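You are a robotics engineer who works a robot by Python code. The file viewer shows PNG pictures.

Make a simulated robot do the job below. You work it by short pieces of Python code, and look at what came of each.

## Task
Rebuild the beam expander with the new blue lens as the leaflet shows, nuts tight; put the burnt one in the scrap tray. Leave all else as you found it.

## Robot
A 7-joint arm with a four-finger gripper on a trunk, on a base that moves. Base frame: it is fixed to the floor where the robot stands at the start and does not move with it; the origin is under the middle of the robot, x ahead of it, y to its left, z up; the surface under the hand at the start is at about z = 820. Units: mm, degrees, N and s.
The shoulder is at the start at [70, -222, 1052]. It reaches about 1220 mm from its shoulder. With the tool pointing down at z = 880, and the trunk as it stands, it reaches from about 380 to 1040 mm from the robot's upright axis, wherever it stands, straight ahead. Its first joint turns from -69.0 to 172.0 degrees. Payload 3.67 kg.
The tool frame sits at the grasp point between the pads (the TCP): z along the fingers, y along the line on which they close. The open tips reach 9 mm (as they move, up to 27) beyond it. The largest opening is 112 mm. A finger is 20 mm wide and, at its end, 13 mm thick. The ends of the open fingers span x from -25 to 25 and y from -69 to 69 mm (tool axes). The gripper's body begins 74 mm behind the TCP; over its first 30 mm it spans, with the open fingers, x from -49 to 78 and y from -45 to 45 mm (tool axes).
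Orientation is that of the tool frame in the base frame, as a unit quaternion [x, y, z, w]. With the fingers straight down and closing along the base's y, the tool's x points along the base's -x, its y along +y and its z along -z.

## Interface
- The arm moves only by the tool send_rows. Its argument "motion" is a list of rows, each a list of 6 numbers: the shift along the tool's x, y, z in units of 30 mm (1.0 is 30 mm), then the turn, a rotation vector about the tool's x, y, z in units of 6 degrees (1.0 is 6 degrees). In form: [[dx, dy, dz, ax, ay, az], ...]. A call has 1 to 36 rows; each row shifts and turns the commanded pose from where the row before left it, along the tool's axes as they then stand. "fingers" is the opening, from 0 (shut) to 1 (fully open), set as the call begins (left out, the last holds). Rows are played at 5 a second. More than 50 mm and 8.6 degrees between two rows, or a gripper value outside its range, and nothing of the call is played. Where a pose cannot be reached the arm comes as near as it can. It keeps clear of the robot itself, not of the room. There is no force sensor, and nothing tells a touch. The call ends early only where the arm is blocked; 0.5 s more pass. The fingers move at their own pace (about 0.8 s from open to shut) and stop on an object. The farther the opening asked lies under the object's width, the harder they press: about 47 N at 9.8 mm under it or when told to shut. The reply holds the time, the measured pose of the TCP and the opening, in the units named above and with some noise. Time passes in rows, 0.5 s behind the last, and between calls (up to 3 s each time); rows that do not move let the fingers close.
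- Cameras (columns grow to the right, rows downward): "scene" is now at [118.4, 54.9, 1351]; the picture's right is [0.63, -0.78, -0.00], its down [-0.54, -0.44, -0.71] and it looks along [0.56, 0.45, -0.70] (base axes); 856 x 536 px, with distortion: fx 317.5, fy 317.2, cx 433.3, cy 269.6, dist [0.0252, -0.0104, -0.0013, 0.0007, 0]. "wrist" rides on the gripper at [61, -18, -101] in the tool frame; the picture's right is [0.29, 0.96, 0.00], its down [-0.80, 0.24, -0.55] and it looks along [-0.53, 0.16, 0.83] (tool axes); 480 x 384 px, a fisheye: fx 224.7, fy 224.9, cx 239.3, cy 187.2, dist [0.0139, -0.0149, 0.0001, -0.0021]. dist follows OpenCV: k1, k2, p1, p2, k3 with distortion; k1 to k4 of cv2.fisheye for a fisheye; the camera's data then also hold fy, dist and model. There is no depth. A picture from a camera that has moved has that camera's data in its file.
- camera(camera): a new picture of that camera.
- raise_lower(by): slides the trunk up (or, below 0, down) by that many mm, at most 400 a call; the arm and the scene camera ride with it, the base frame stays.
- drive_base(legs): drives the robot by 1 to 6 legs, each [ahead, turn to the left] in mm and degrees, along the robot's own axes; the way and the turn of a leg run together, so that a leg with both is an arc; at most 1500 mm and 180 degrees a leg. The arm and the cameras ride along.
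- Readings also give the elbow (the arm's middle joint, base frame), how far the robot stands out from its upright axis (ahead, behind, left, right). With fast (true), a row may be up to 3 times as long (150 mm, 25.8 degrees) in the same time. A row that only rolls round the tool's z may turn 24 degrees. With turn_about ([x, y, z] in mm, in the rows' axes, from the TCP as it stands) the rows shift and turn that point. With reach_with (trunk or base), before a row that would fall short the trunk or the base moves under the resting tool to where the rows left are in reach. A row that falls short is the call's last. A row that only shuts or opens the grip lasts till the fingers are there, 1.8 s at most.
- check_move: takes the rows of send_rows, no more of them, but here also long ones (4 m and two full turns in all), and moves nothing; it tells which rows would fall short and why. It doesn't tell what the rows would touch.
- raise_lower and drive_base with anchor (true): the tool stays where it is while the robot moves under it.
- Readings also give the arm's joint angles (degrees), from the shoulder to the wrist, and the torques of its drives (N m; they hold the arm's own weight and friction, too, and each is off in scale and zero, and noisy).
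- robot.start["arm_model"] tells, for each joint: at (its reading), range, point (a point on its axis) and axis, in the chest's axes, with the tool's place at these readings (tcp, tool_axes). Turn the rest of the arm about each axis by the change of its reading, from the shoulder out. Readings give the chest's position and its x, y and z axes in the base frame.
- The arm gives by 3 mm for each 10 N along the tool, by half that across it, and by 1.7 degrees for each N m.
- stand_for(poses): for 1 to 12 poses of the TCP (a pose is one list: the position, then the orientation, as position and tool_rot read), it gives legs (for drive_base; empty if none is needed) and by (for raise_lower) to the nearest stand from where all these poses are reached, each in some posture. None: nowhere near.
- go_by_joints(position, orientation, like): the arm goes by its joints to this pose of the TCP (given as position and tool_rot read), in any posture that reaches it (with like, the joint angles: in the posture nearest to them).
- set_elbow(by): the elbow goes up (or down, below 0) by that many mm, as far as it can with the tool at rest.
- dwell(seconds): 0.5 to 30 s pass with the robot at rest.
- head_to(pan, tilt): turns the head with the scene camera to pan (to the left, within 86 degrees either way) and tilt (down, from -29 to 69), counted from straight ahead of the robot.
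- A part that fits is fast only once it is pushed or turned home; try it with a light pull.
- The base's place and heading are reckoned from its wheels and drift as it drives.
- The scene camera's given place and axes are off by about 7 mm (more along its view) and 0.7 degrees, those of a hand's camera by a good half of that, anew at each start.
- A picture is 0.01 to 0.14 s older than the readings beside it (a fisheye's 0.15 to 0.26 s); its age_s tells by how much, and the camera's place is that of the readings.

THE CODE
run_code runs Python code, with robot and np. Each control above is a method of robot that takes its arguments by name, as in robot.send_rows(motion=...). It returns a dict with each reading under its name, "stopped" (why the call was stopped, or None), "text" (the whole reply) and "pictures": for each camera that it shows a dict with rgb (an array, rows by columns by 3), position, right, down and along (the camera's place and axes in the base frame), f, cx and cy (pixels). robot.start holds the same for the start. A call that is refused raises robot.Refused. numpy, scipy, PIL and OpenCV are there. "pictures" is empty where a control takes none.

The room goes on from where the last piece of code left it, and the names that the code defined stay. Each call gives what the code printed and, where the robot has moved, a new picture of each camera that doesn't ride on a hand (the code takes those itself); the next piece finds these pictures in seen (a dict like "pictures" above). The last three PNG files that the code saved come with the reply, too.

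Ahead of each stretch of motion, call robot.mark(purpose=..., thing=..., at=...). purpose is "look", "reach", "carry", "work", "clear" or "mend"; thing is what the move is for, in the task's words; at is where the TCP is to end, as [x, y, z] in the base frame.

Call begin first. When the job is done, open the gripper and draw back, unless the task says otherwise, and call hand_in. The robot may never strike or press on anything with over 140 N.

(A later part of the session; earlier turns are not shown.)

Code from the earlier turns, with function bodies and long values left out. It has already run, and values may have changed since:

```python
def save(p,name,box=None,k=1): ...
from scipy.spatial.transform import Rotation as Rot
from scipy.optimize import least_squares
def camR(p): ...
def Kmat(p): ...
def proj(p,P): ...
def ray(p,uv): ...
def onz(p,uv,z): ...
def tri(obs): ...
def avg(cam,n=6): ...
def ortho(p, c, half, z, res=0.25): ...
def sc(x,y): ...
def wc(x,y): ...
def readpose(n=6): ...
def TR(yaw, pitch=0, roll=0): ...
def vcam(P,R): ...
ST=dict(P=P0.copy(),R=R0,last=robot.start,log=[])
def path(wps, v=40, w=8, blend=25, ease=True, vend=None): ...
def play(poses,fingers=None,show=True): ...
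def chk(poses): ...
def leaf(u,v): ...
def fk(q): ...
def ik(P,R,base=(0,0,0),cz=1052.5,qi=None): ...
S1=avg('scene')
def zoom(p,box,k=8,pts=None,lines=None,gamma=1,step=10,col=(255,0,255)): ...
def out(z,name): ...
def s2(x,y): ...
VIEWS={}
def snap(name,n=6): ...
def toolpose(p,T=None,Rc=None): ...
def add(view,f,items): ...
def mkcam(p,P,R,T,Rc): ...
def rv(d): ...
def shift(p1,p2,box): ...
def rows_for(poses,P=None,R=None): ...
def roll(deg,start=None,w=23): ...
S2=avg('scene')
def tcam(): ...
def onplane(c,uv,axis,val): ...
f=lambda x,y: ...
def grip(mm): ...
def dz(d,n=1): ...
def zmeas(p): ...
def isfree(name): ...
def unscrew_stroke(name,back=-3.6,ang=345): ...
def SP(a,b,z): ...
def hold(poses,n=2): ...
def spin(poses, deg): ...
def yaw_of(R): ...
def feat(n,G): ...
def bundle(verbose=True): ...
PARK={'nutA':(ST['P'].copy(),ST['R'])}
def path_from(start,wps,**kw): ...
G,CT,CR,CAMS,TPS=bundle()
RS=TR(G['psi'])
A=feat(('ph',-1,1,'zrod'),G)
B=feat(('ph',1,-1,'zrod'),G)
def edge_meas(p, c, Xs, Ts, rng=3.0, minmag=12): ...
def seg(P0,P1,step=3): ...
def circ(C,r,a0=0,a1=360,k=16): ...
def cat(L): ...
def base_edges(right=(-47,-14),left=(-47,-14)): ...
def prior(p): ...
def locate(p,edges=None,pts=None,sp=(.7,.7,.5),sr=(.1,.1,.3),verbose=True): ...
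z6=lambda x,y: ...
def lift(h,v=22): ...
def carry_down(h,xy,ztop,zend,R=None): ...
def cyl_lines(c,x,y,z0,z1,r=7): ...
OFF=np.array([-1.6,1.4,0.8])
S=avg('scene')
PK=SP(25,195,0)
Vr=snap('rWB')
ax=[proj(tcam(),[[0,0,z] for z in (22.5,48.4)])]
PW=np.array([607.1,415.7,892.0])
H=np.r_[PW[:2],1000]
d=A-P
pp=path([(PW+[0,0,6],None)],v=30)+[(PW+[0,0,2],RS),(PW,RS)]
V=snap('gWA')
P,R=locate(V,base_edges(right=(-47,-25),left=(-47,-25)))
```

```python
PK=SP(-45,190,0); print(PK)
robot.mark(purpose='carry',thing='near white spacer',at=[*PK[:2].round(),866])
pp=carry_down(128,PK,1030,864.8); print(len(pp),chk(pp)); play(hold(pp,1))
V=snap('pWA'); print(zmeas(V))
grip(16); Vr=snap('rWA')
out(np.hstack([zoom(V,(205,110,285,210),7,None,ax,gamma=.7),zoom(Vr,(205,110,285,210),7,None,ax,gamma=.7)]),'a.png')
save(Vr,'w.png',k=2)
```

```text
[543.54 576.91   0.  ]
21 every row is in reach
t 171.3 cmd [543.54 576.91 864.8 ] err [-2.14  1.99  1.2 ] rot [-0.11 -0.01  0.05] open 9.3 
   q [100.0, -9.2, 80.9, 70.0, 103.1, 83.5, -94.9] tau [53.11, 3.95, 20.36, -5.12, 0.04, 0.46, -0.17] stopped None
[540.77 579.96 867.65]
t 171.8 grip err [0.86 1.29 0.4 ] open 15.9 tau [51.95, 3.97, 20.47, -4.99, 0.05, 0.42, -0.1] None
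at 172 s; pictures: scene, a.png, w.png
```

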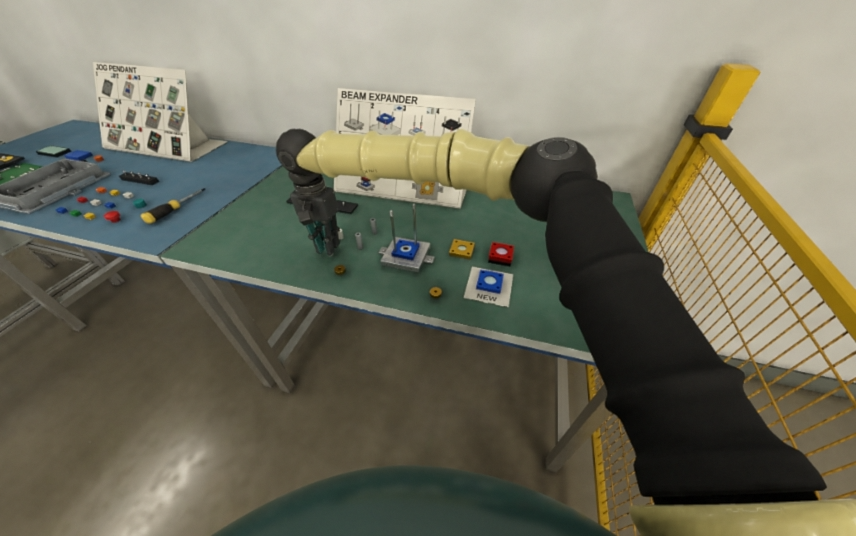

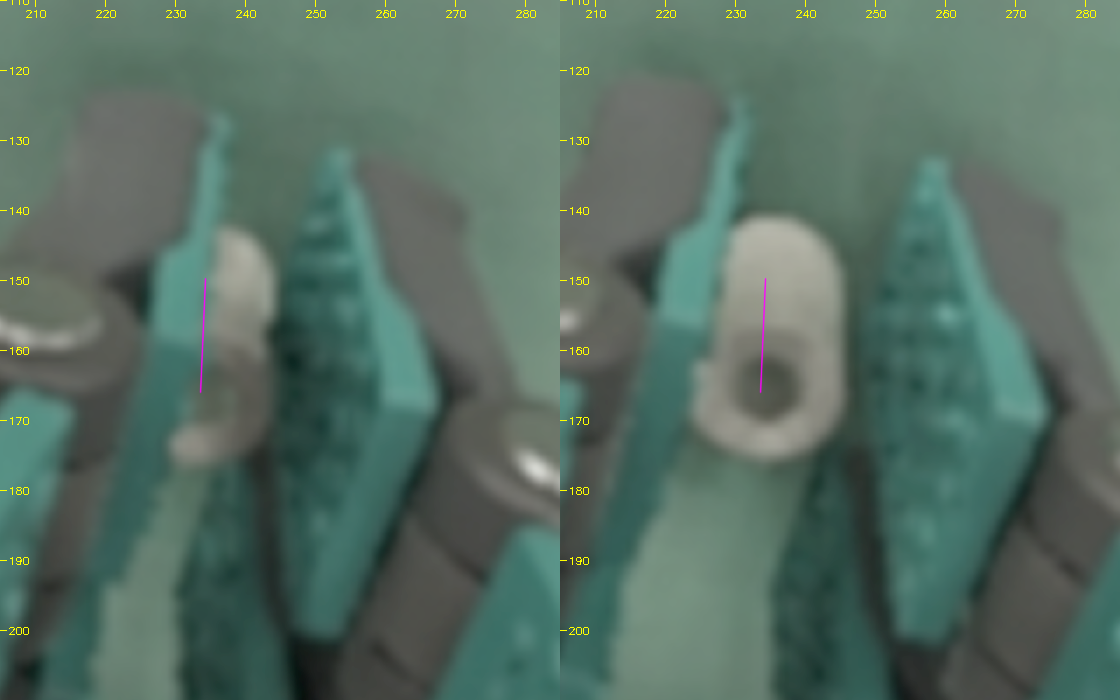

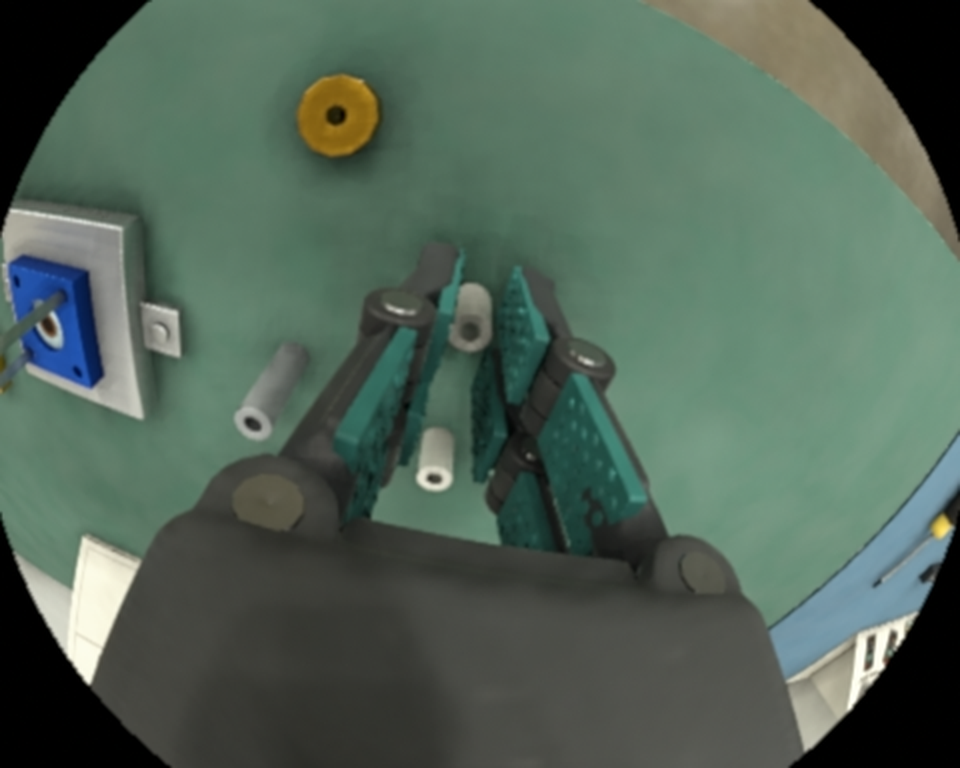

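```python
PARK['whiteA']=(ST['P'].copy(),ST['R'])
S1c=CAMS['S1']
out(zoom(S1,(545,222,635,288),11,gamma=.8),'a.png')
out(zoom(VIEWS['pR'],(0,100,85,250),7,gamma=.8),'b.png')
TH=48; RT=TR(G['psi'],TH)
def tilt_tcp(center,psi,zbot,s0=6,h0=1.5):
    R=TR(psi,TH); f=Rot.from_euler('z',psi,degrees=True).apply([1,0,0])
    return np.r_[center[:2],zbot+h0]-s0*f-R.apply([24.5,0,25.8]),R
PT_,RT=tilt_tcp(SP(0,0,0),G['psi'],G['zb']); print(PT_)
zt_=RT.apply([0,0,1]); P=ST['P']
pp=path([(P+[0,0,85],None),(SP(-125,60,975),TR(G['psi'],30)),(PT_-135*zt_,RT),(PT_-45*zt_,RT)],v=40,blend=50)
print(len(pp),chk(pp+[(PT_,RT)])); print(np.array([np.r_[Rot.from_euler('z',-G['psi'],degrees=True).apply(p-SP(0,0,0)),np.degrees((r*RS.inv()).magnitude())] for p,r in pp]))
```

```text
[620.62 399.51 870.49]
13 every row is in reach
[[ -45.    190.    883.05    0.  ]
 [ -45.46  189.26  918.81    0.  ]
 [ -52.23  178.26  944.34    1.21]
 [ -67.1   154.09  956.76    8.29]
 [ -85.97  123.42  962.71   15.36]
 [-104.7    92.79  968.59   22.44]
 [-116.75   63.83  971.38   29.52]
 [-118.53   37.44  969.43   36.8 ]
 [-110.5    15.4   962.05   44.1 ]
 [ -94.      2.9   947.22   48.  ]
 [ -69.34    0.    925.03   48.  ]
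 [ -50.36    0.    907.93   48.  ]
 [ -42.22    0.    900.61   48.  ]]
at 172 s; pictures: scene, a.png, b.png
```

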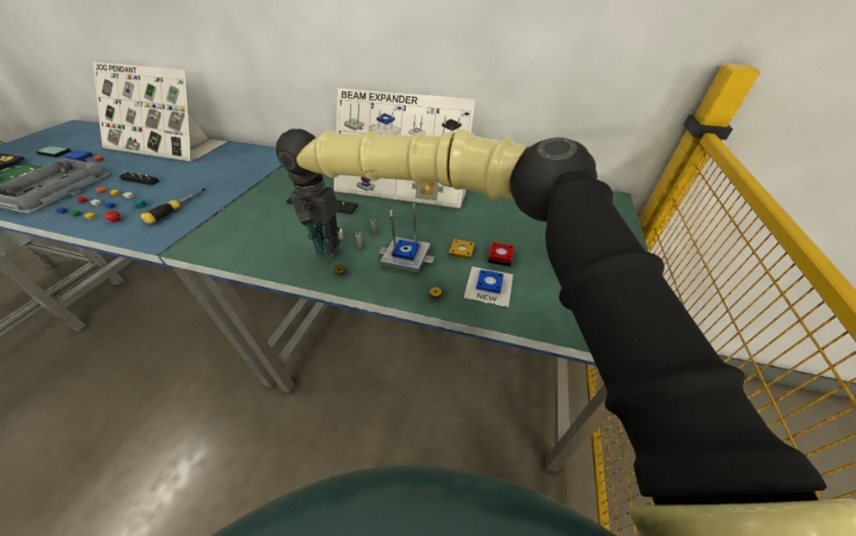

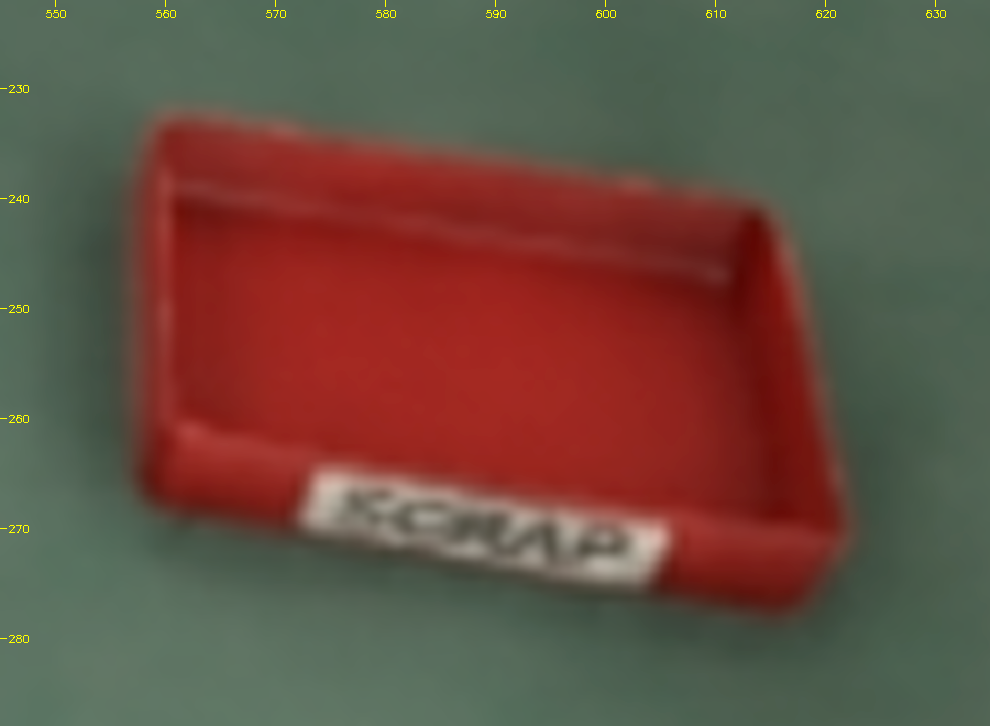

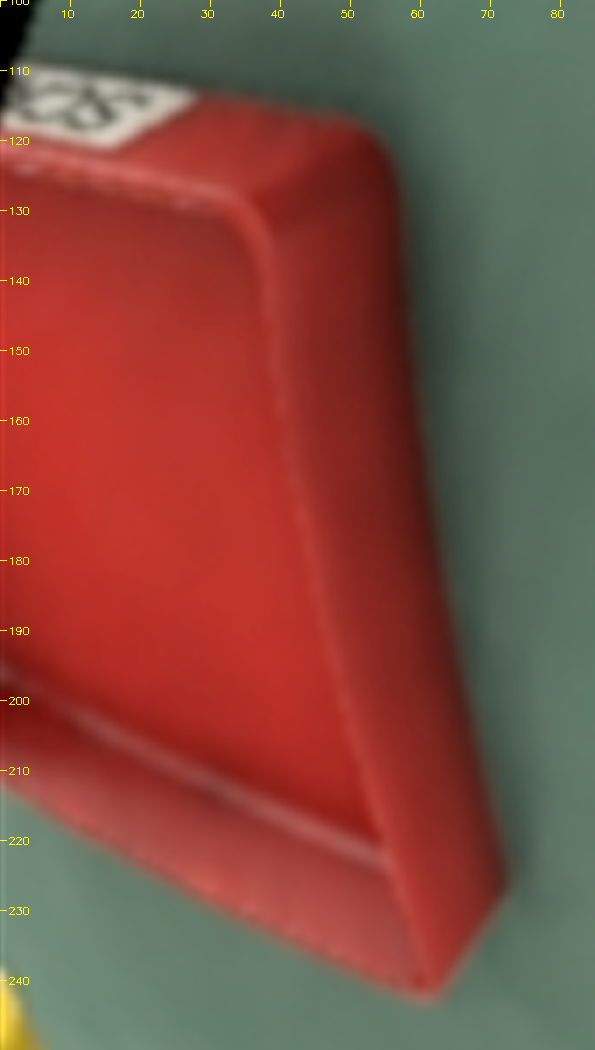

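```python
robot.mark(purpose='reach',thing='burnt blue lens',at=PT_.round().tolist())
pp=[(p-OFF*min(1,i/8),r) for i,(p,r) in enumerate(pp)]
play(hold(pp,1),fingers=76)
V=snap('hOld')
def base_all(): 
    h=G['hb']; z=G['zb']
    return [seg(SP(-h,-h+3,z),SP(-h,h-3,z)),seg(SP(-47,-h,z),SP(-14,-h,z),2),seg(SP(-47,h,z),SP(-14,h,z),2)]
c=mkcam(V,*prior(V),CT,CR)
def stack_lines(c,plate=True):
    h=G['hb']; w=G['w']; L=[]
    def sq(h,z): return proj(c,np.vstack([seg(SP(a*h,b*h,z),SP(a2*h,b2*h,z))[0] for (a,b),(a2,b2) in zip([(-1,-1),(-1,1),(1,1),(1,-1)],[(-1,1),(1,1),(1,-1),(-1,-1)])]))
    L.append(sq(h,G['zb']))
    if plate: L.append(sq(w,G['zbl']))
    for Q in (A,B): L.append(proj(c,seg(np.r_[Q[:2],G['zbl'] if plate else G['zb']],Q)[0]))
    return L
out(zoom(V,(130,60,360,290),4.5,None,stack_lines(c)),'a.png')
S=avg('scene'); out(zoom(S,(340,190,470,320),7,gamma=.7),'c.png')
```

```text
t 174.9 cmd [589.6  390.76 899.81] err [-1.3  -1.06  1.79] rot [ 0.07 -0.22 -0.1 ] open 75.9 
   q [117.7, 5.4, 64.4, 113.6, 62.3, 79.9, -58.6] tau [43.83, 5.36, 18.23, -7.17, -1.19, 1.01, -0.1] stopped None
at 175 s; pictures: scene, a.png, c.png
```

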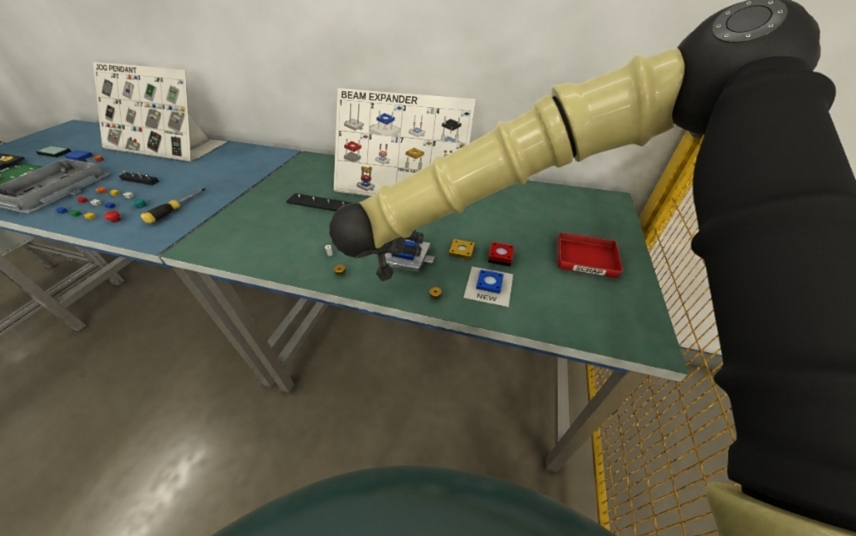

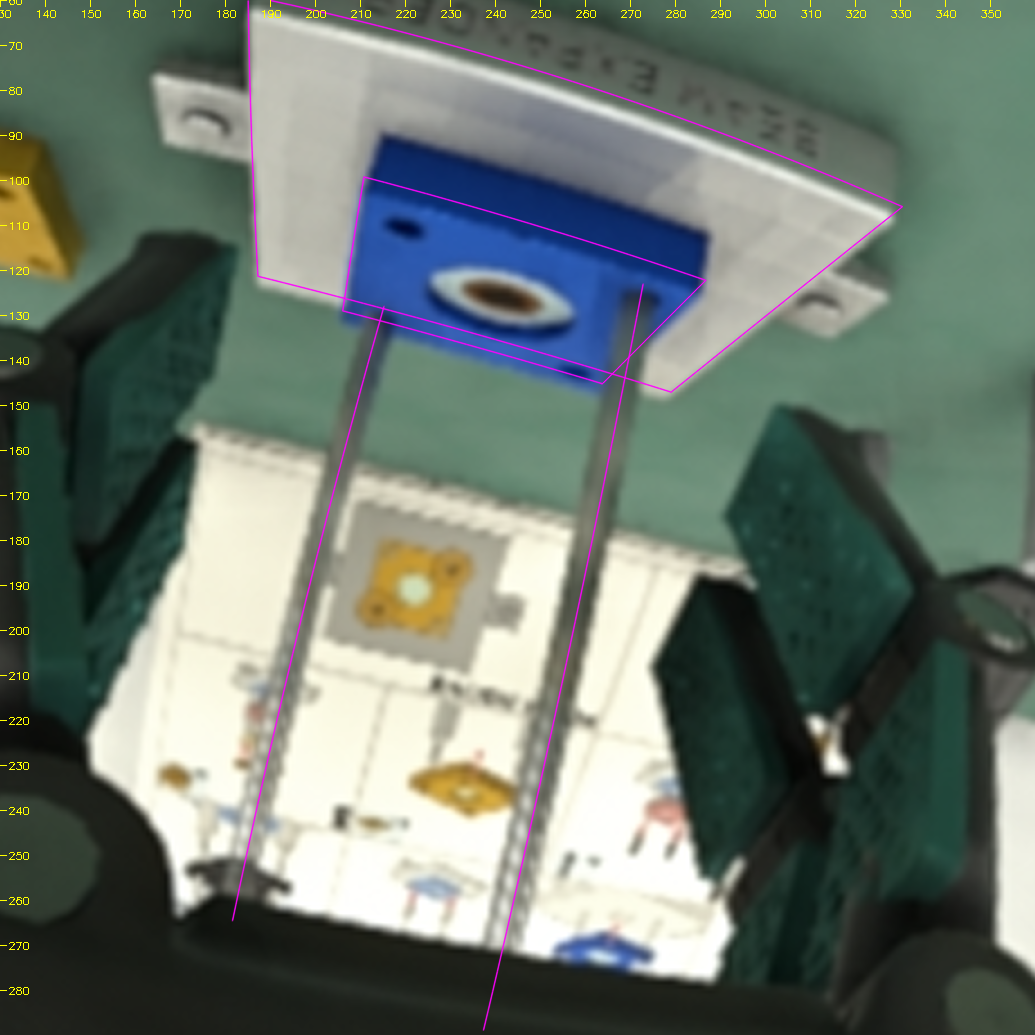

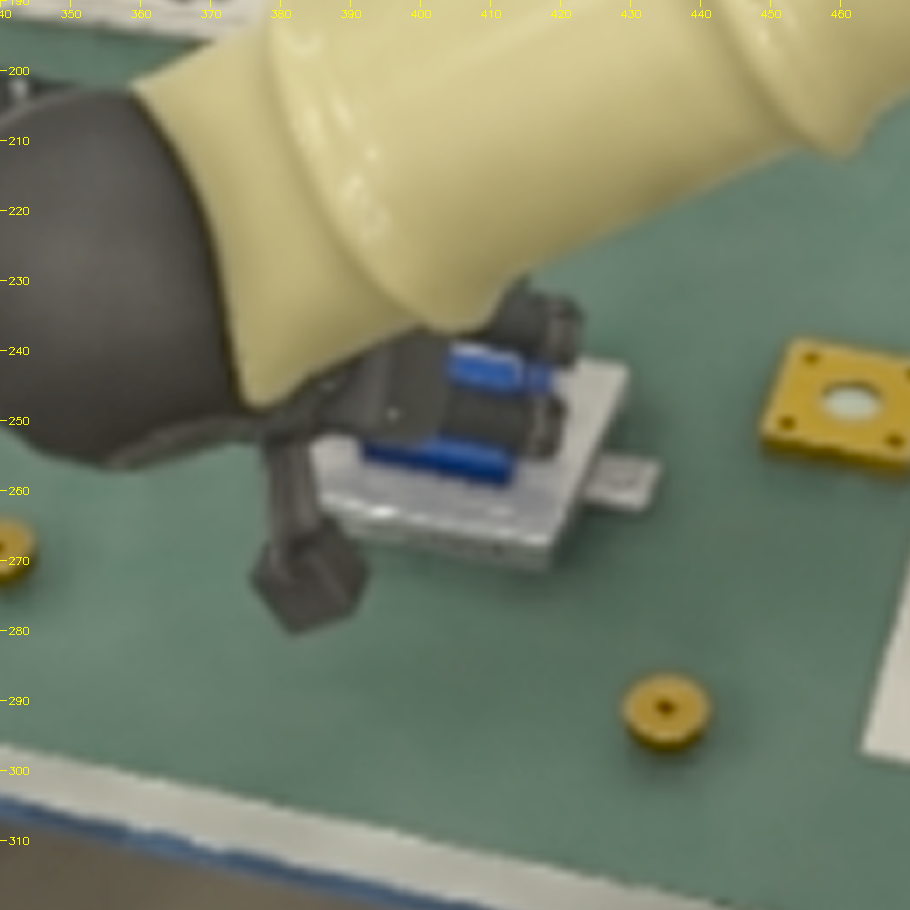

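```python
out(zoom(V,(175,52,340,160),8,gamma=.8),'a.png')
```

```text
at 175 s; pictures: a.png
```

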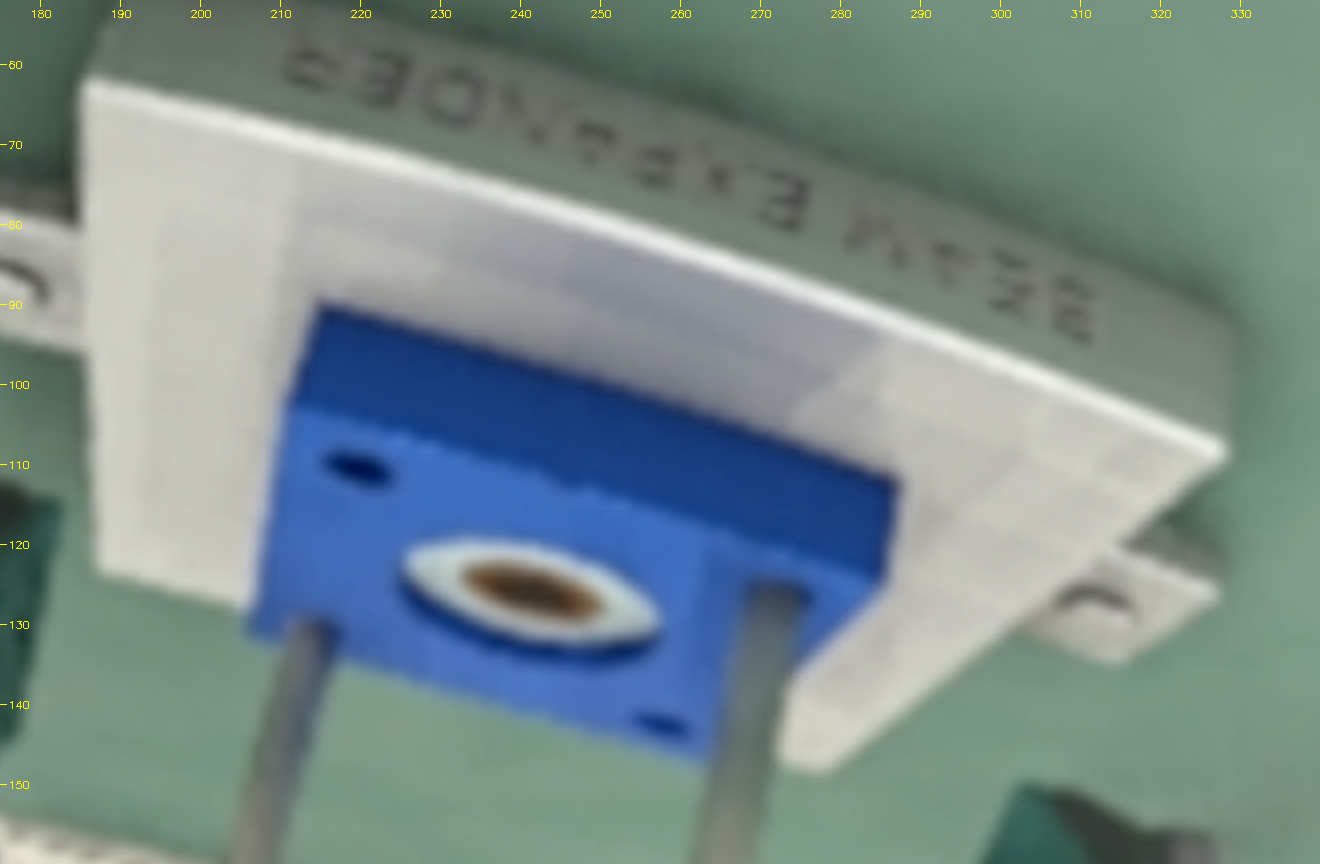

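```python
add('hOld',lambda x,y:(175+x/8,52+y/8),[(('base',-1,-1),(82,82)),(('base',-1,1),(1230,453)),(('base',1,-1),(97,572)),(('base',1,1),(826,775)),(('bh',-1,-1),(358,468)),(('bh',1,1),(661,724)),(('pc',-1,-1,'zb'),(318,298)),(('pc',-1,1,'zb'),(904,481)),(('pc',1,-1,'zbl'),(246,634)),(('pc',-1,1,'zbl'),(886,588)),(('pc',-1,-1,'zbl'),(287,406))])
add('gR',lambda x,y:(150+x/4.5,50+y/4.5),[(('base',-1,-1),(175,73)),(('base',-1,1),(733,249)),(('rh',-1,-1),(254,414)),(('rh',1,1),(466,746)),(('ph',-1,1,'zrod'),(701,977))])
add('hR',lambda x,y:(160+x/6,50+y/6),[(('base',-1,-1),(294,69)),(('base',-1,1),(779,217)),(('base',1,-1),(183,521)),(('base',1,1),(618,637)),(('rh',-1,-1),(380,310)),(('rh',1,1),(545,596)),(('ph',-1,1,'zrod'),(685,535)),(('ph',1,-1,'zrod'),(266,738))])
G,CT,CR,CAMS,TPS=bundle()
A=feat(('ph',-1,1,'zrod'),G); B=feat(('ph',1,-1,'zrod'),G); print(A,B)
```

```text
{'cx': (629.27, 0.29), 'cy': (401.46, 0.31), 'psi': (12.63, 0.13), 'zb': (835.29, 0.94), 'hb': (49.81, 0.14), 'g': (19.92, 0.07), 'w': (27.78, 0.1), 'zy': (953.58, 0.92), 'zr': (896.65, 0.92), 'zbl': (847.34, 0.92), 'zn': (968.03, 0.93), 'ts': (61.85, 0.29), 'zs': (824.34, 1.15), 'nx': (638.5, 0.75), 'ny': (178.5, 0.76), 'npsi': (12.68, 0.27), 'zN': (832.52, 1.2), 'px0': (5.29, 0.2), 'px1': (24.37, 0.26), 'pz': (8.4, 0.88), 'py': (56.1, 0.24), 'zt': (820.79, 1.03), 'zkb': (873.23, 0.94), 'zrb': (884.52, 0.95), 'zyb': (943.47, 1.29), 'zrod': (966.15, 0.93)}
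cam [  66.45  -16.7  -106.51] [ 0.05  0.16 -0.35] [0.34 0.27 0.95 0.06 0.07 0.12]
v1 d [ 1.46 -1.29  0.09  0.17  0.   -0.02] rms 0.21 max 0.54 vs cmd (array([-1.61,  1.67,  0.41]), array([0.09, 0.21, 0.22]))
W0 d [-0.32  3.06  0.89  0.06  0.01  0.07] rms 0.3 max 1.34 vs cmd 
S1 d [-2.91 -2.85  7.86 -0.02 -0.11 -0.47] rms 0.14 max 0.39 vs cmd 
v2 d [-0.87  1.1   0.3  -0.04 -0.12 -0.25] rms 0.33 max 0.76 vs cmd (array([-1.44,  1.79,  0.16]), array([ 0.05,  0.14, -0.1 ]))
v3 d [ 0.3  -0.05  0.58  0.06 -0.06  0.02] rms 0.11 max 0.27 vs cmd (array([-1.22,  1.67,  1.09]), array([-0.02,  0.15,  0.13]))
pA d [-0.38 -0.28  0.43 -0.08 -0.02  0.04] rms 0.35 max 0.81 vs cmd (array([-2.62,  1.95,  0.71]), array([-0.1 ,  0.26,  0.04]))
v5 d [-0.08  0.23  0.24  0.06  0.06 -2.82] rms 0.24 max 0.55 vs cmd (array([-0.67,  0.36,  1.46]), array([-0.18, -0.15, -3.08]))
uA3 d [ 0.1  -0.09 -0.47 -0.04  0.01 -0.66] rms 0.18 max 0.33 vs cmd (array([-0.68,  1.13,  0.14]), array([-0.11,  0.07, -0.72]))
hB d [ 0.09 -0.45 -0.21 -0.04  0.   -0.11] rms 0.34 max 0.87 vs cmd (array([-1.32,  2.51,  0.41]), array([ 0.01, -0.06, -0.4 ]))
pB d [ 0.17  1.02 -0.18  0.03  0.03  0.05] rms 0.09 max 0.15 vs cmd (array([-2.11,  1.93,  1.74]), array([-0.24, -0.05, -0.01]))
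hY d [ 0.5   0.41 -0.29 -0.03 -0.04 -0.1 ] rms 0.28 max 0.61 vs cmd (array([-1.28,  2.12, -0.35]), array([-0.17,  0.03, -0.22]))
hGB d [-0.1   0.68 -0.25 -0.02 -0.1   0.06] rms 0.2 max 0.35 vs cmd (array([-2.42,  2.07, -0.14]), array([-0.05, -0.08, -0.11]))
hOld d [-0.79 -0.42 -0.37 -0.03  0.07  0.01] rms 0.3 max 0.79 vs cmd (array([-2.1, -0.5,  1.4]), array([-0.05, -0.01, -0.11]))
gR d [ 0.46 -1.19  0.17 -0.02 -0.05  0.05] rms 0.33 max 0.75 vs cmd (array([-1.44,  0.61,  1.06]), array([-0.42,  0.03, -0.15]))
hR d [-0.17 -0.   -0.34  0.02  0.02 -0.07] rms 0.17 max 0.43 vs cmd (array([-0.25, -0.62,  0.61]), array([ 0.07,  0.15, -0.23]))
[605.48 416.55 966.15] [653.06 386.38 966.15]
at 175 s; pictures: none, as the robot has not moved
```

```python
RS=TR(G['psi'])
PT_,RT=tilt_tcp(SP(0,0,0),G['psi'],G['zb']); print(PT_)
OFT=np.array([-2.0,0.0,1.3])
play(hold(path([(PT_-OFT,RT)],v=18),1))
def plate_edges(zb,zt,near=True):
    w=G['w']; return [seg(SP(-w,-w+3,zb),SP(-w,w-3,zb),2)]
def base_low():
    h=G['hb']; z=G['zb']
    return [seg(SP(-h,-h+3,z),SP(-h,h-3,z)),seg(SP(-47,-h,z),SP(-14,-h,z),2),seg(SP(-47,h,z),SP(-14,h,z),2)]
V=snap('aOld'); P,R=locate(V,base_low()+plate_edges(G['zb'],G['zbl']),sr=(.12,.12,.15)); print(PT_-P)
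print('lower pad corner',Rot.from_euler('z',-G['psi'],degrees=True).apply(P+R.apply([24.5,0,25.8])-SP(0,0,G['zb'])))
out(zoom(V,(130,40,380,290),4.2,V['epts'],stack_lines(V['cam'])),'a.png')
```

```text
[620.7  399.54 872.26]
t 176.3 cmd [622.7  399.54 870.96] err [-2.5   0.06  0.54] rot [ 0.03 -0.23  0.07] open 75.9 
   q [114.9, 5.2, 62.2, 110.0, 59.4, 77.5, -59.9] tau [47.12, 5.69, 18.76, -6.82, -1.16, 1.02, -0.12] stopped None
pose [622.05 400.76 870.28] vs cmd [-0.65  1.22 -0.69] [-0.4   2.83  0.27] d [ 1.42  0.29 -1.52 -0.34  2.94  0.26] edges 78 0.39 pts []
[-1.35 -1.22  1.99]
lower pad corner [-6.19  1.04 -0.58]
at 176 s; pictures: scene, a.png
```

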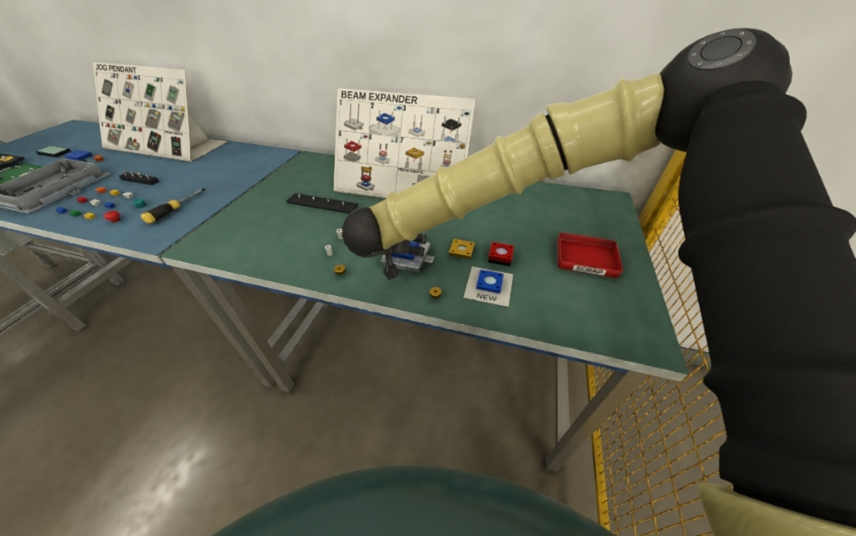

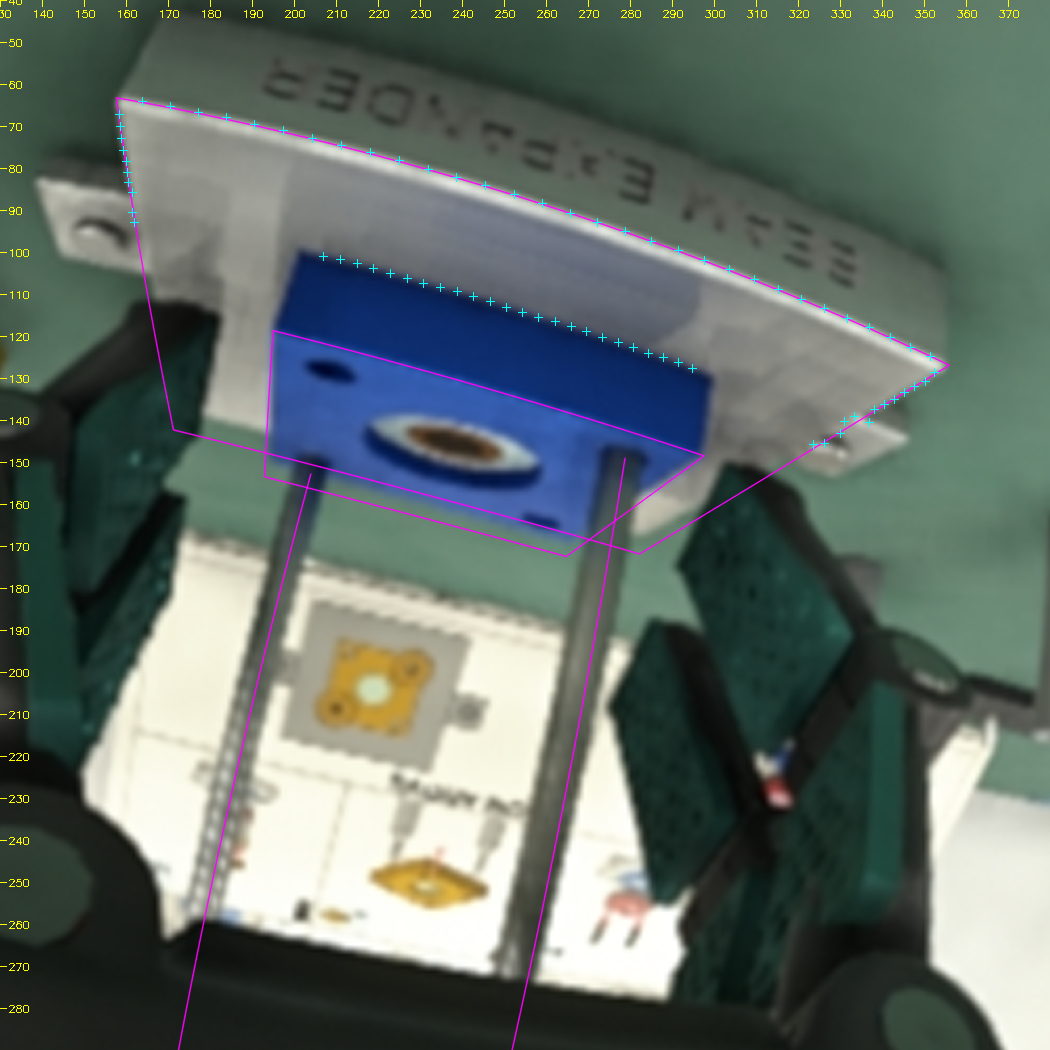

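```python
def rob(e): return np.sign(e)*np.sqrt(2*(np.sqrt(1+e*e)-1))
def rod_edges(p,Q,z0,z1,r=3.0,step=4):
    C=p['position']; d=np.r_[Q[:2]-C[:2],0]; d/=np.linalg.norm(d); n=np.array([-d[1],d[0],0])
    return [seg(np.r_[Q[:2],z0]+s*r*n,np.r_[Q[:2],z1]+s*r*n,step) for s in (-1,1)]
def locate(p,edges=None,pts=None,sp=(.7,.7,.5),sr=(.1,.1,.2),verbose=True,x0=None):
    P0,R0=prior(p); x=np.zeros(6); cam=lambda x: mkcam(p,P0+x[:3],rv(x[3:])*R0,CT,CR)
    X,T=cat(edges) if edges else (None,None)
    for it in range(4):
        use=bool(edges) and not (it==0 and pts)
        if use: n,q,ok=edge_meas(p,cam(x),X,T,rng=3.5 if it==0 else 2)
        def f(x,raw=False):
            c=cam(x); e=((proj(c,X[ok])-q[ok])*n[ok]).sum(1) if use else np.zeros(0)
            e2=(proj(c,[a for a,_ in pts])-[b for _,b in pts]).ravel() if pts else np.zeros(0)
            if raw: return e,e2
            return np.r_[rob(e/.4)*.6,rob(e2/.25),x/np.r_[sp,sr]]
        x=least_squares(f,x).x
    e,e2=f(x,True); P,R=P0+x[:3],rv(x[3:])*R0; p['pose']=(P,R); p['cam']=cam(x)
    p['epts']=q[ok] if edges else None
    if verbose: print('pose',P,'vs cmd',P-p['cmd'][0],np.degrees((R*p['cmd'][1].inv()).as_rotvec()),'d',x,'edges',len(e),e.std().round(2) if len(e) else '', 'pts',e2)
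    return P,R
z=lambda x,y:(130+x/4.2,40+y/4.2)
pts=[(feat(('bh',-1,-1),G),z(331,371)),(feat(('bh',1,1),G),z(541,521)),(feat(('pc',-1,-1,'zb'),G),z(300,248)),(feat(('pc',-1,1,'zb'),G),z(713,378))]
P,R=locate(V,rod_edges(V,A,855,905)+rod_edges(V,B,855,905)+plate_edges(G['zb'],0),pts); print(PT_-P)
print('lower pad corner',Rot.from_euler('z',-G['psi'],degrees=True).apply(P+R.apply([24.5,0,25.8])-SP(0,0,G['zb'])))
out(zoom(V,(130,40,380,290),4.2,V['epts'],stack_lines(V['cam'])),'a.png')
```

```text
pose [620.14 400.55 871.23] vs cmd [-2.57  1.    0.27] [-0.1  -0.14  0.2 ] d [-0.5   0.08 -0.57 -0.04 -0.04  0.19] edges 72 0.32 pts [-0.12  0.35 -0.52  0.25  0.01 -0.02 -0.02 -0.64]
[ 0.57 -1.    1.03]
lower pad corner [-6.26  1.03  0.47]
at 176 s; pictures: a.png
```

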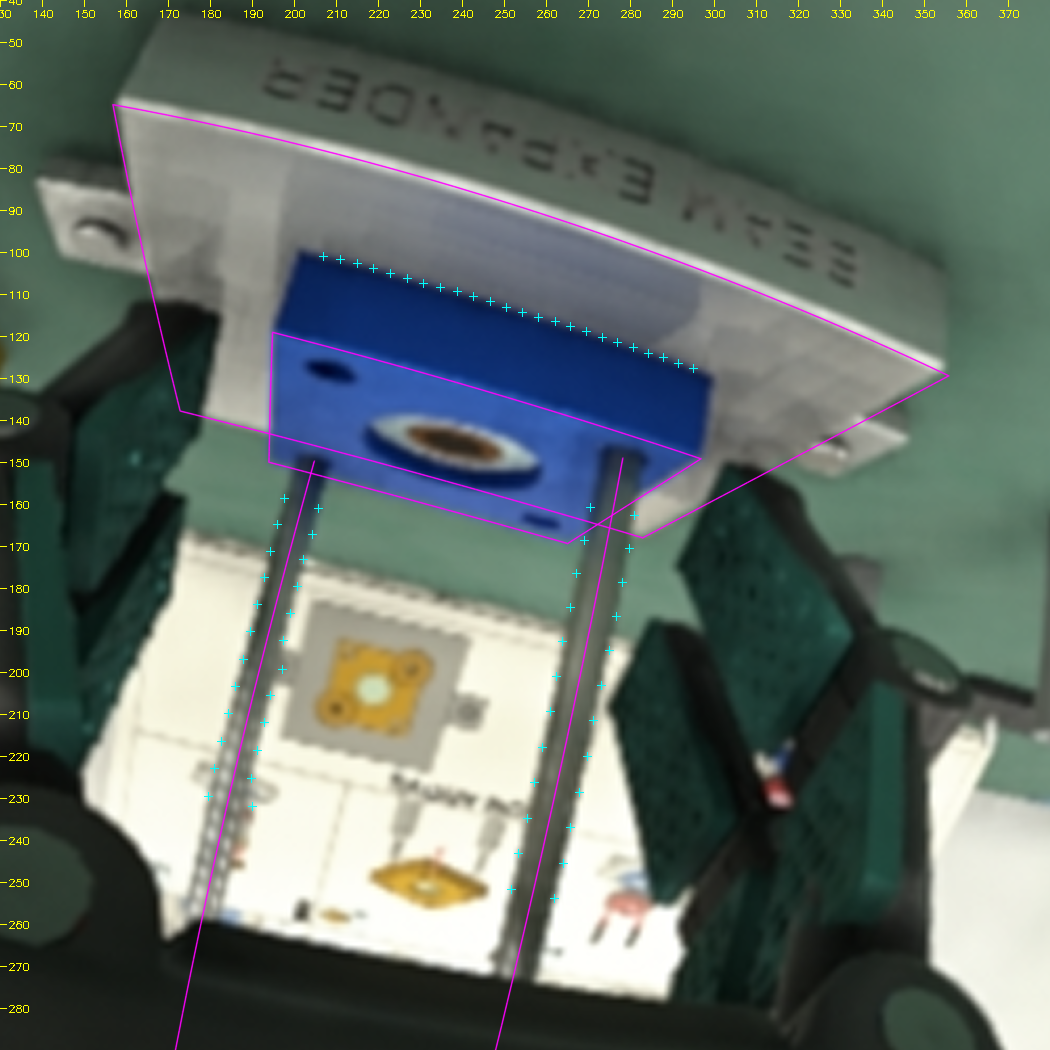

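```python
play([(ST['P']+[0.2,-0.8,0.8],RT)]*4,fingers=0)
V=snap('gOld')
P,R=locate(V,rod_edges(V,A,855,905)+rod_edges(V,B,855,905)+plate_edges(G['zb'],0)); print(PT_-P)
out(zoom(V,(130,40,380,290),4.2,V['epts'],stack_lines(V['cam']),gamma=.7),'a.png')
```

```text
t 177.4 cmd [622.9  398.74 871.76] err [-2.3   0.86  0.74] rot [ 0.03 -0.23  0.07] open 56.1 
   q [115.0, 5.3, 62.2, 110.1, 59.4, 77.4, -59.9] tau [46.14, 5.09, 18.34, -7.3, -0.84, 1.15, -0.11] stopped None
pose [620.78 399.86 872.17] vs cmd [-2.12  1.11  0.41] [-0.06 -0.12  0.08] d [-0.38  0.47 -0.12  0.    0.    0.03] edges 70 0.33 pts []
[-0.08 -0.31  0.09]
at 177 s; pictures: scene, a.png
```

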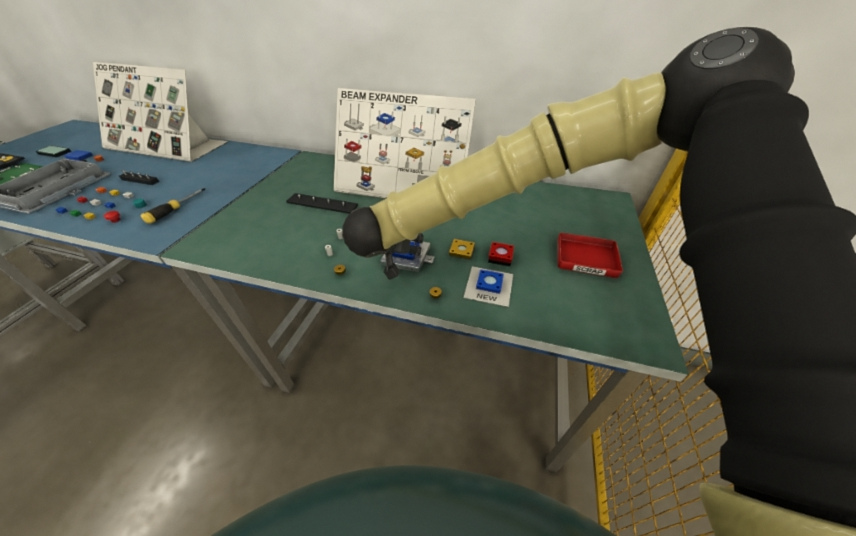

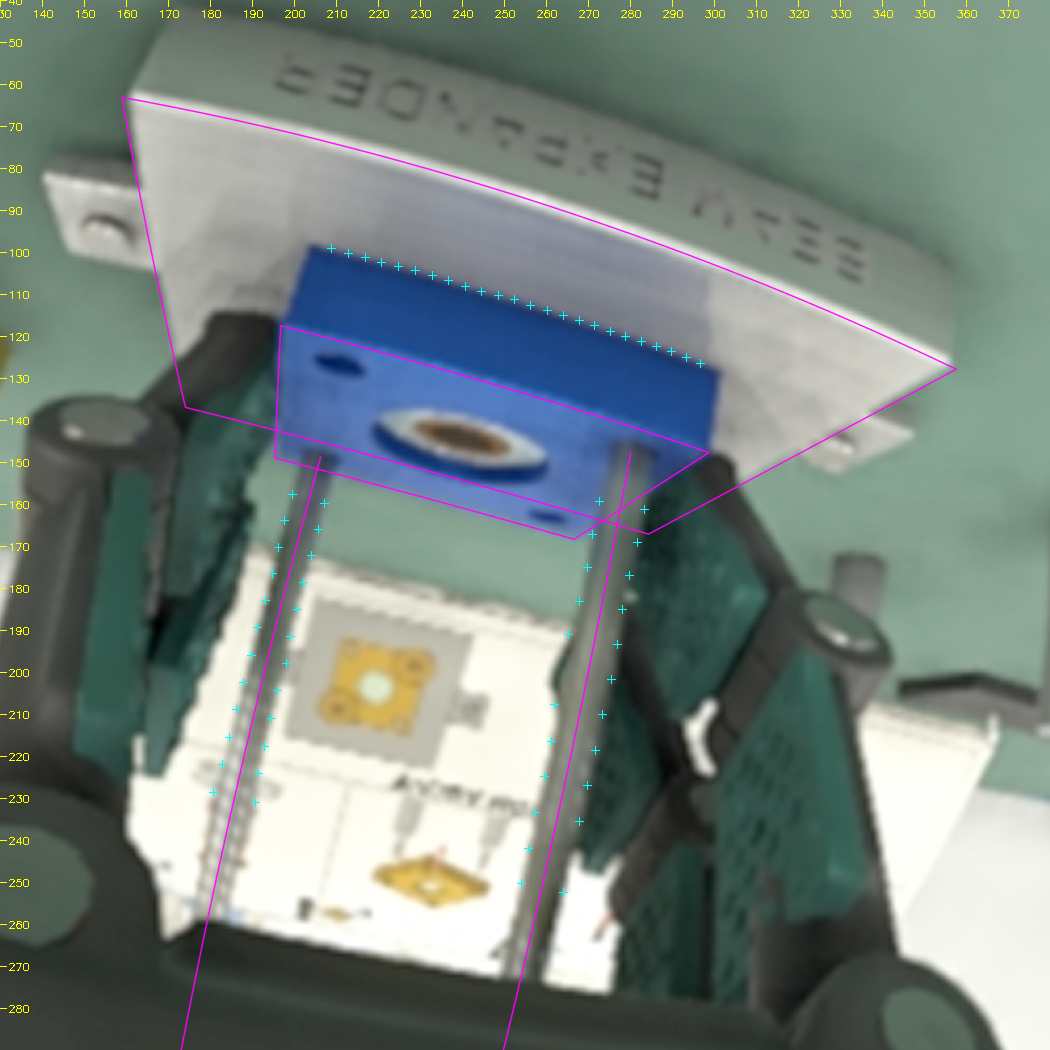

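```python
robot.mark(purpose='carry',thing='burnt blue lens',at=[845,0,865])
play(hold(lift(124,18),2))
V=snap('lOld')
P,R=locate(V,rod_edges(V,A,860,945)+rod_edges(V,B,850,925)); print(PT_-P)
out(zoom(V,(170,0,340,190),6,V['epts'],stack_lines(V['cam'],False),gamma=.8),'a.png')
out(np.hstack([zoom(VIEWS['gOld'],(185,85,315,180),5,gamma=.7),zoom(V,(185,85,315,180),5,gamma=.7)]),'b.png')
```

```text
t 179.9 cmd [622.9  398.74 995.76] err [-1.6  -0.44 -1.06] rot [0.   0.03 0.07] open 56.1 
   q [122.6, 8.5, 68.5, 109.2, 68.8, 78.8, -68.4] tau [44.7, 6.63, 18.86, -9.58, -1.18, 0.98, -0.17] stopped None
pose [621.01 399.03 996.07] vs cmd [-1.89  0.28  0.31] [-0.02  0.04  0.12] d [-0.21  0.15  0.    0.02  0.01  0.04] edges 65 0.24 pts []
[  -0.31    0.52 -123.81]
at 180 s; pictures: scene, a.png, b.png
```

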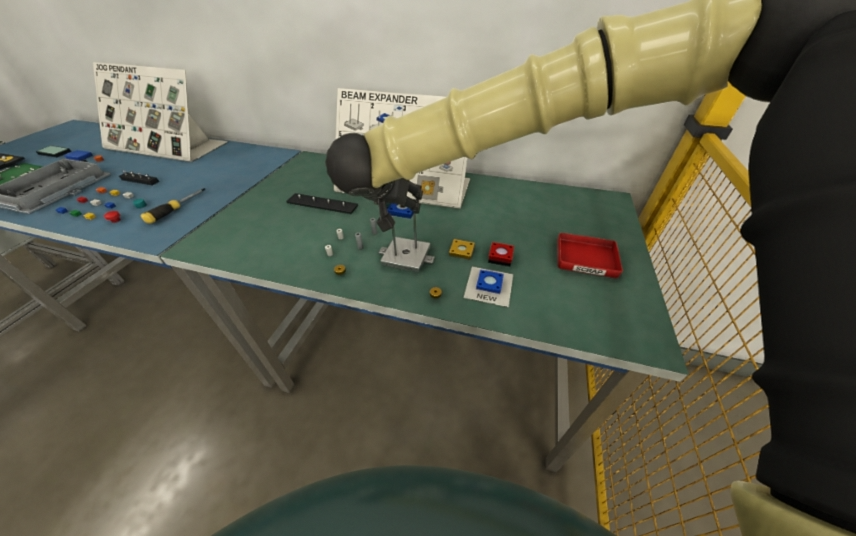

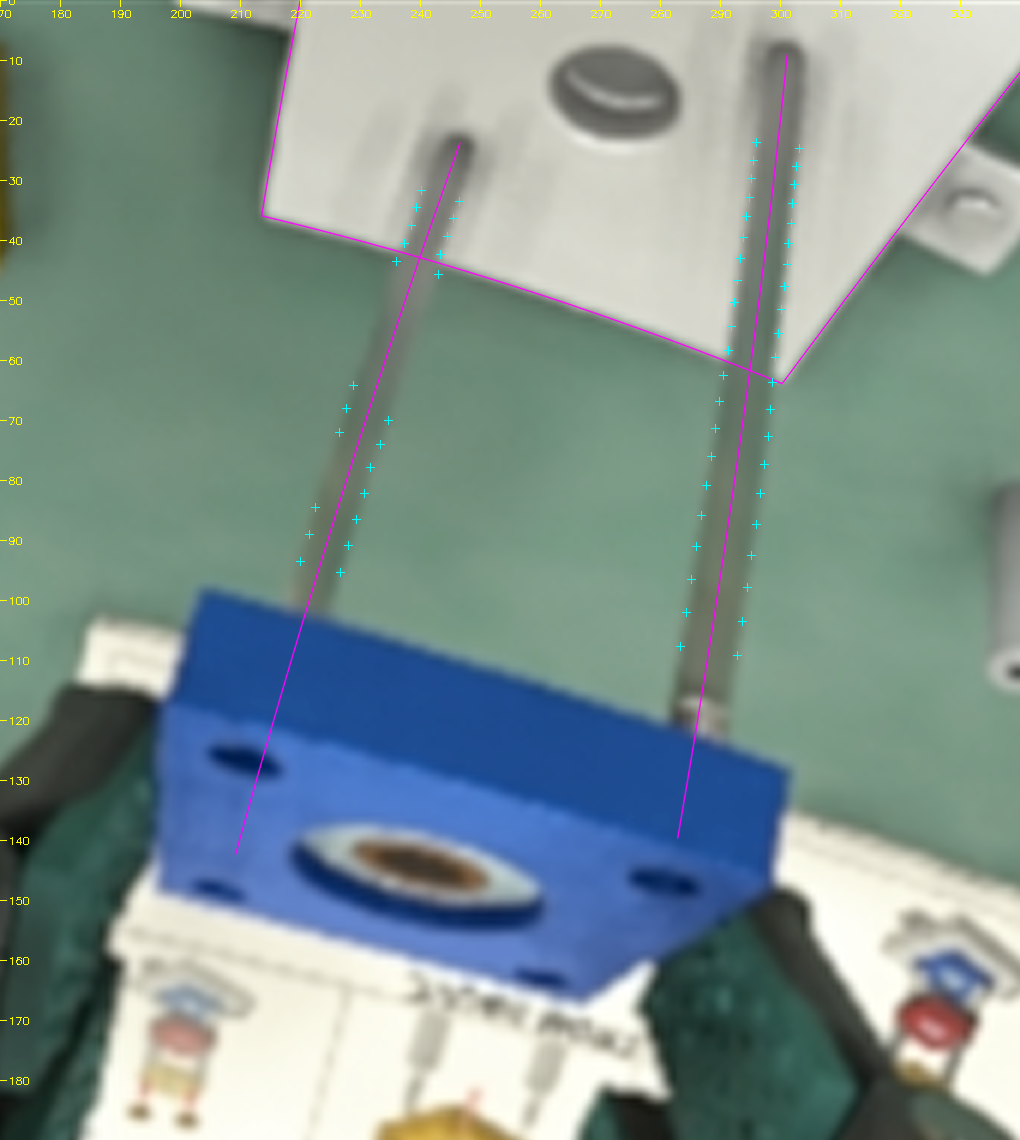

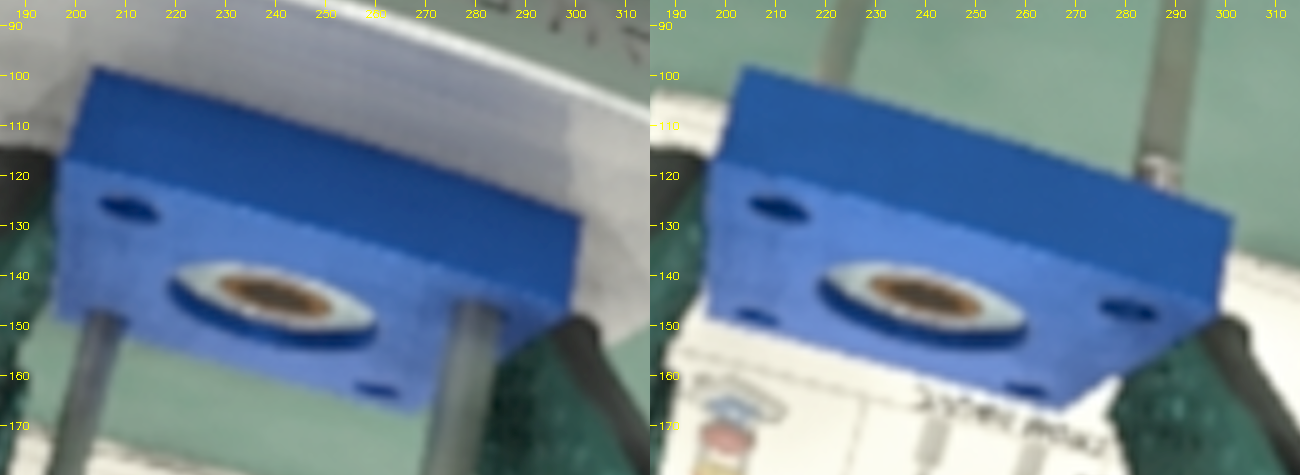

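```python
S1c=CAMS['S1']; pr=VIEWS['pR']; prc=mkcam(pr,*prior(pr),CT,CR)
zs=lambda x,y:(545+x/11,222+y/11); zw=lambda x,y:(x/7,100+y/7)
def tos(P): return Rot.from_euler('z',-G['psi'],degrees=True).apply(np.array(P)-SP(0,0,0))
for a_,b_ in [((165,425),(262,200)),((160,115),(432,1003))]:
    X,e=tri([(S1c,zs(*a_)),(prc,zw(*b_))]); print(tos(X),e)
print('rim',tos(onz(S1c,[zs(160,115),zs(775,205),zs(853,535),zs(165,425)],846)))
print('foot',tos(onz(S1c,[zs(135,500),zs(800,620)],820.5)),tos(onz(prc,[zw(395,125),zw(510,885)],820.5)))
print('rim w',tos(onz(prc,[zw(262,200),zw(432,1003)],846)))
print('new',tos([G['nx'],G['ny'],0]))
```

```text
[  55.02 -372.63  844.  ] [array([ 0.1, -0.1]), array([ 0.3, -0.3])]
[ 169.88 -372.54  845.14] [array([ 0. , -0.5]), array([ 0.1, -1.2])]
rim [[ 166.6  -372.21  846.  ]
 [ 167.35 -508.28  846.  ]
 [  53.71 -509.27  846.  ]
 [  52.19 -371.9   846.  ]]
foot [[  55.58 -372.37  820.5 ]
 [  53.61 -508.6   820.5 ]] [[  55.95 -373.99  820.5 ]
 [ 171.94 -373.59  820.5 ]]
rim w [[  54.13 -370.72  846.  ]
 [ 170.71 -372.46  846.  ]]
new [ -39.73 -219.59    0.  ]
at 180 s; pictures: none, as the robot has not moved
```

```python
S=avg('scene'); Sc=mkcam(S,S['position']+(S1c['position']-S1['position']),Rot.identity(),np.zeros(3),camR(S1c)@camR(S1).T@camR(S))
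Sw=VIEWS['S1']
def onb(c,uv,b):
    n=Rot.from_euler('z',G['psi'],degrees=True).apply([0,1,0]); r=ray(c,uv); t=((SP(0,b,0)-c['position'])@n)/(r@n); return tos(c['position']+r*t[:,None])
print('foot',tos(onz(S1c,[(592,385),(603,525)],0)))
print('rail',onb(S1c,[(712,140),(780,225),(850,315),(735,70)],-720))
def elbow_of(q):
    return Rot.from_euler('z',20.2,degrees=True).apply(fk(np.array(q))[2])+[1.1,-.3,1052.5]
for l in ST['log']:
    e=tos(elbow_of(l[5]))
    if e[1]<-560: print(tos(l[0]),e)
print(tos(ST['last']['elbow']),tos(elbow_of(ST['last']['joint angles'])))
TT=SP(120-8.8,-440,858.3)
for nm,Rr in (('psi',RT),('-20',TR(G['psi']-20,TH))):
    q,e=ik(TT,Rr,(1.1,-.3,20.2),qi=np.array(ST['last']['joint angles'])); print(nm,q,e,tos(elbow_of(q)))
Nt,_=tilt_tcp([G['nx'],G['ny']],G['npsi'],821); q,e=ik(Nt,RT,(1.1,-.3,20.2),qi=np.array(ST['last']['joint angles'])); print('new',q,e,tos(elbow_of(q)))
save(S2,'a.png',(560,30,856,536),2.4)
```

```text
foot [[ 259.   -735.17    0.  ]
 [-249.51 -726.92    0.  ]]
rail [[ 454.28 -720.   1010.31]
 [  68.98 -720.   1002.84]
 [-145.15 -720.    997.82]
 [ 540.51 -720.   1154.17]]
[-109.85 -109.83  847.  ] [-102.61 -583.09 1141.88]
[  60.06 -134.94  843.5 ] [ -99.29 -584.32 1118.55]
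[  60.06 -134.94  901.18] [-104.16 -584.82 1148.02]
[  60.18 -234.94  845.  ] [-128.64 -672.4  1117.68]
[  60.18 -234.94  936.56] [-135.76 -673.07 1155.83]
[-159.9  -447.64 1319.6 ] [-155.95 -449.23 1321.19]
psi [120.  55.  47. 122.  42.  58. -86.] 0.0 [-261.17 -833.87 1191.18]
-20 [120.  47.  47. 120.  48.  73. -69.] 0.0 [-221.18 -779.57 1218.2 ]
new [118.  29.  55. 134.  47.  79. -58.] 0.0 [-152.18 -633.04 1254.52]
at 180 s; pictures: a.png
```

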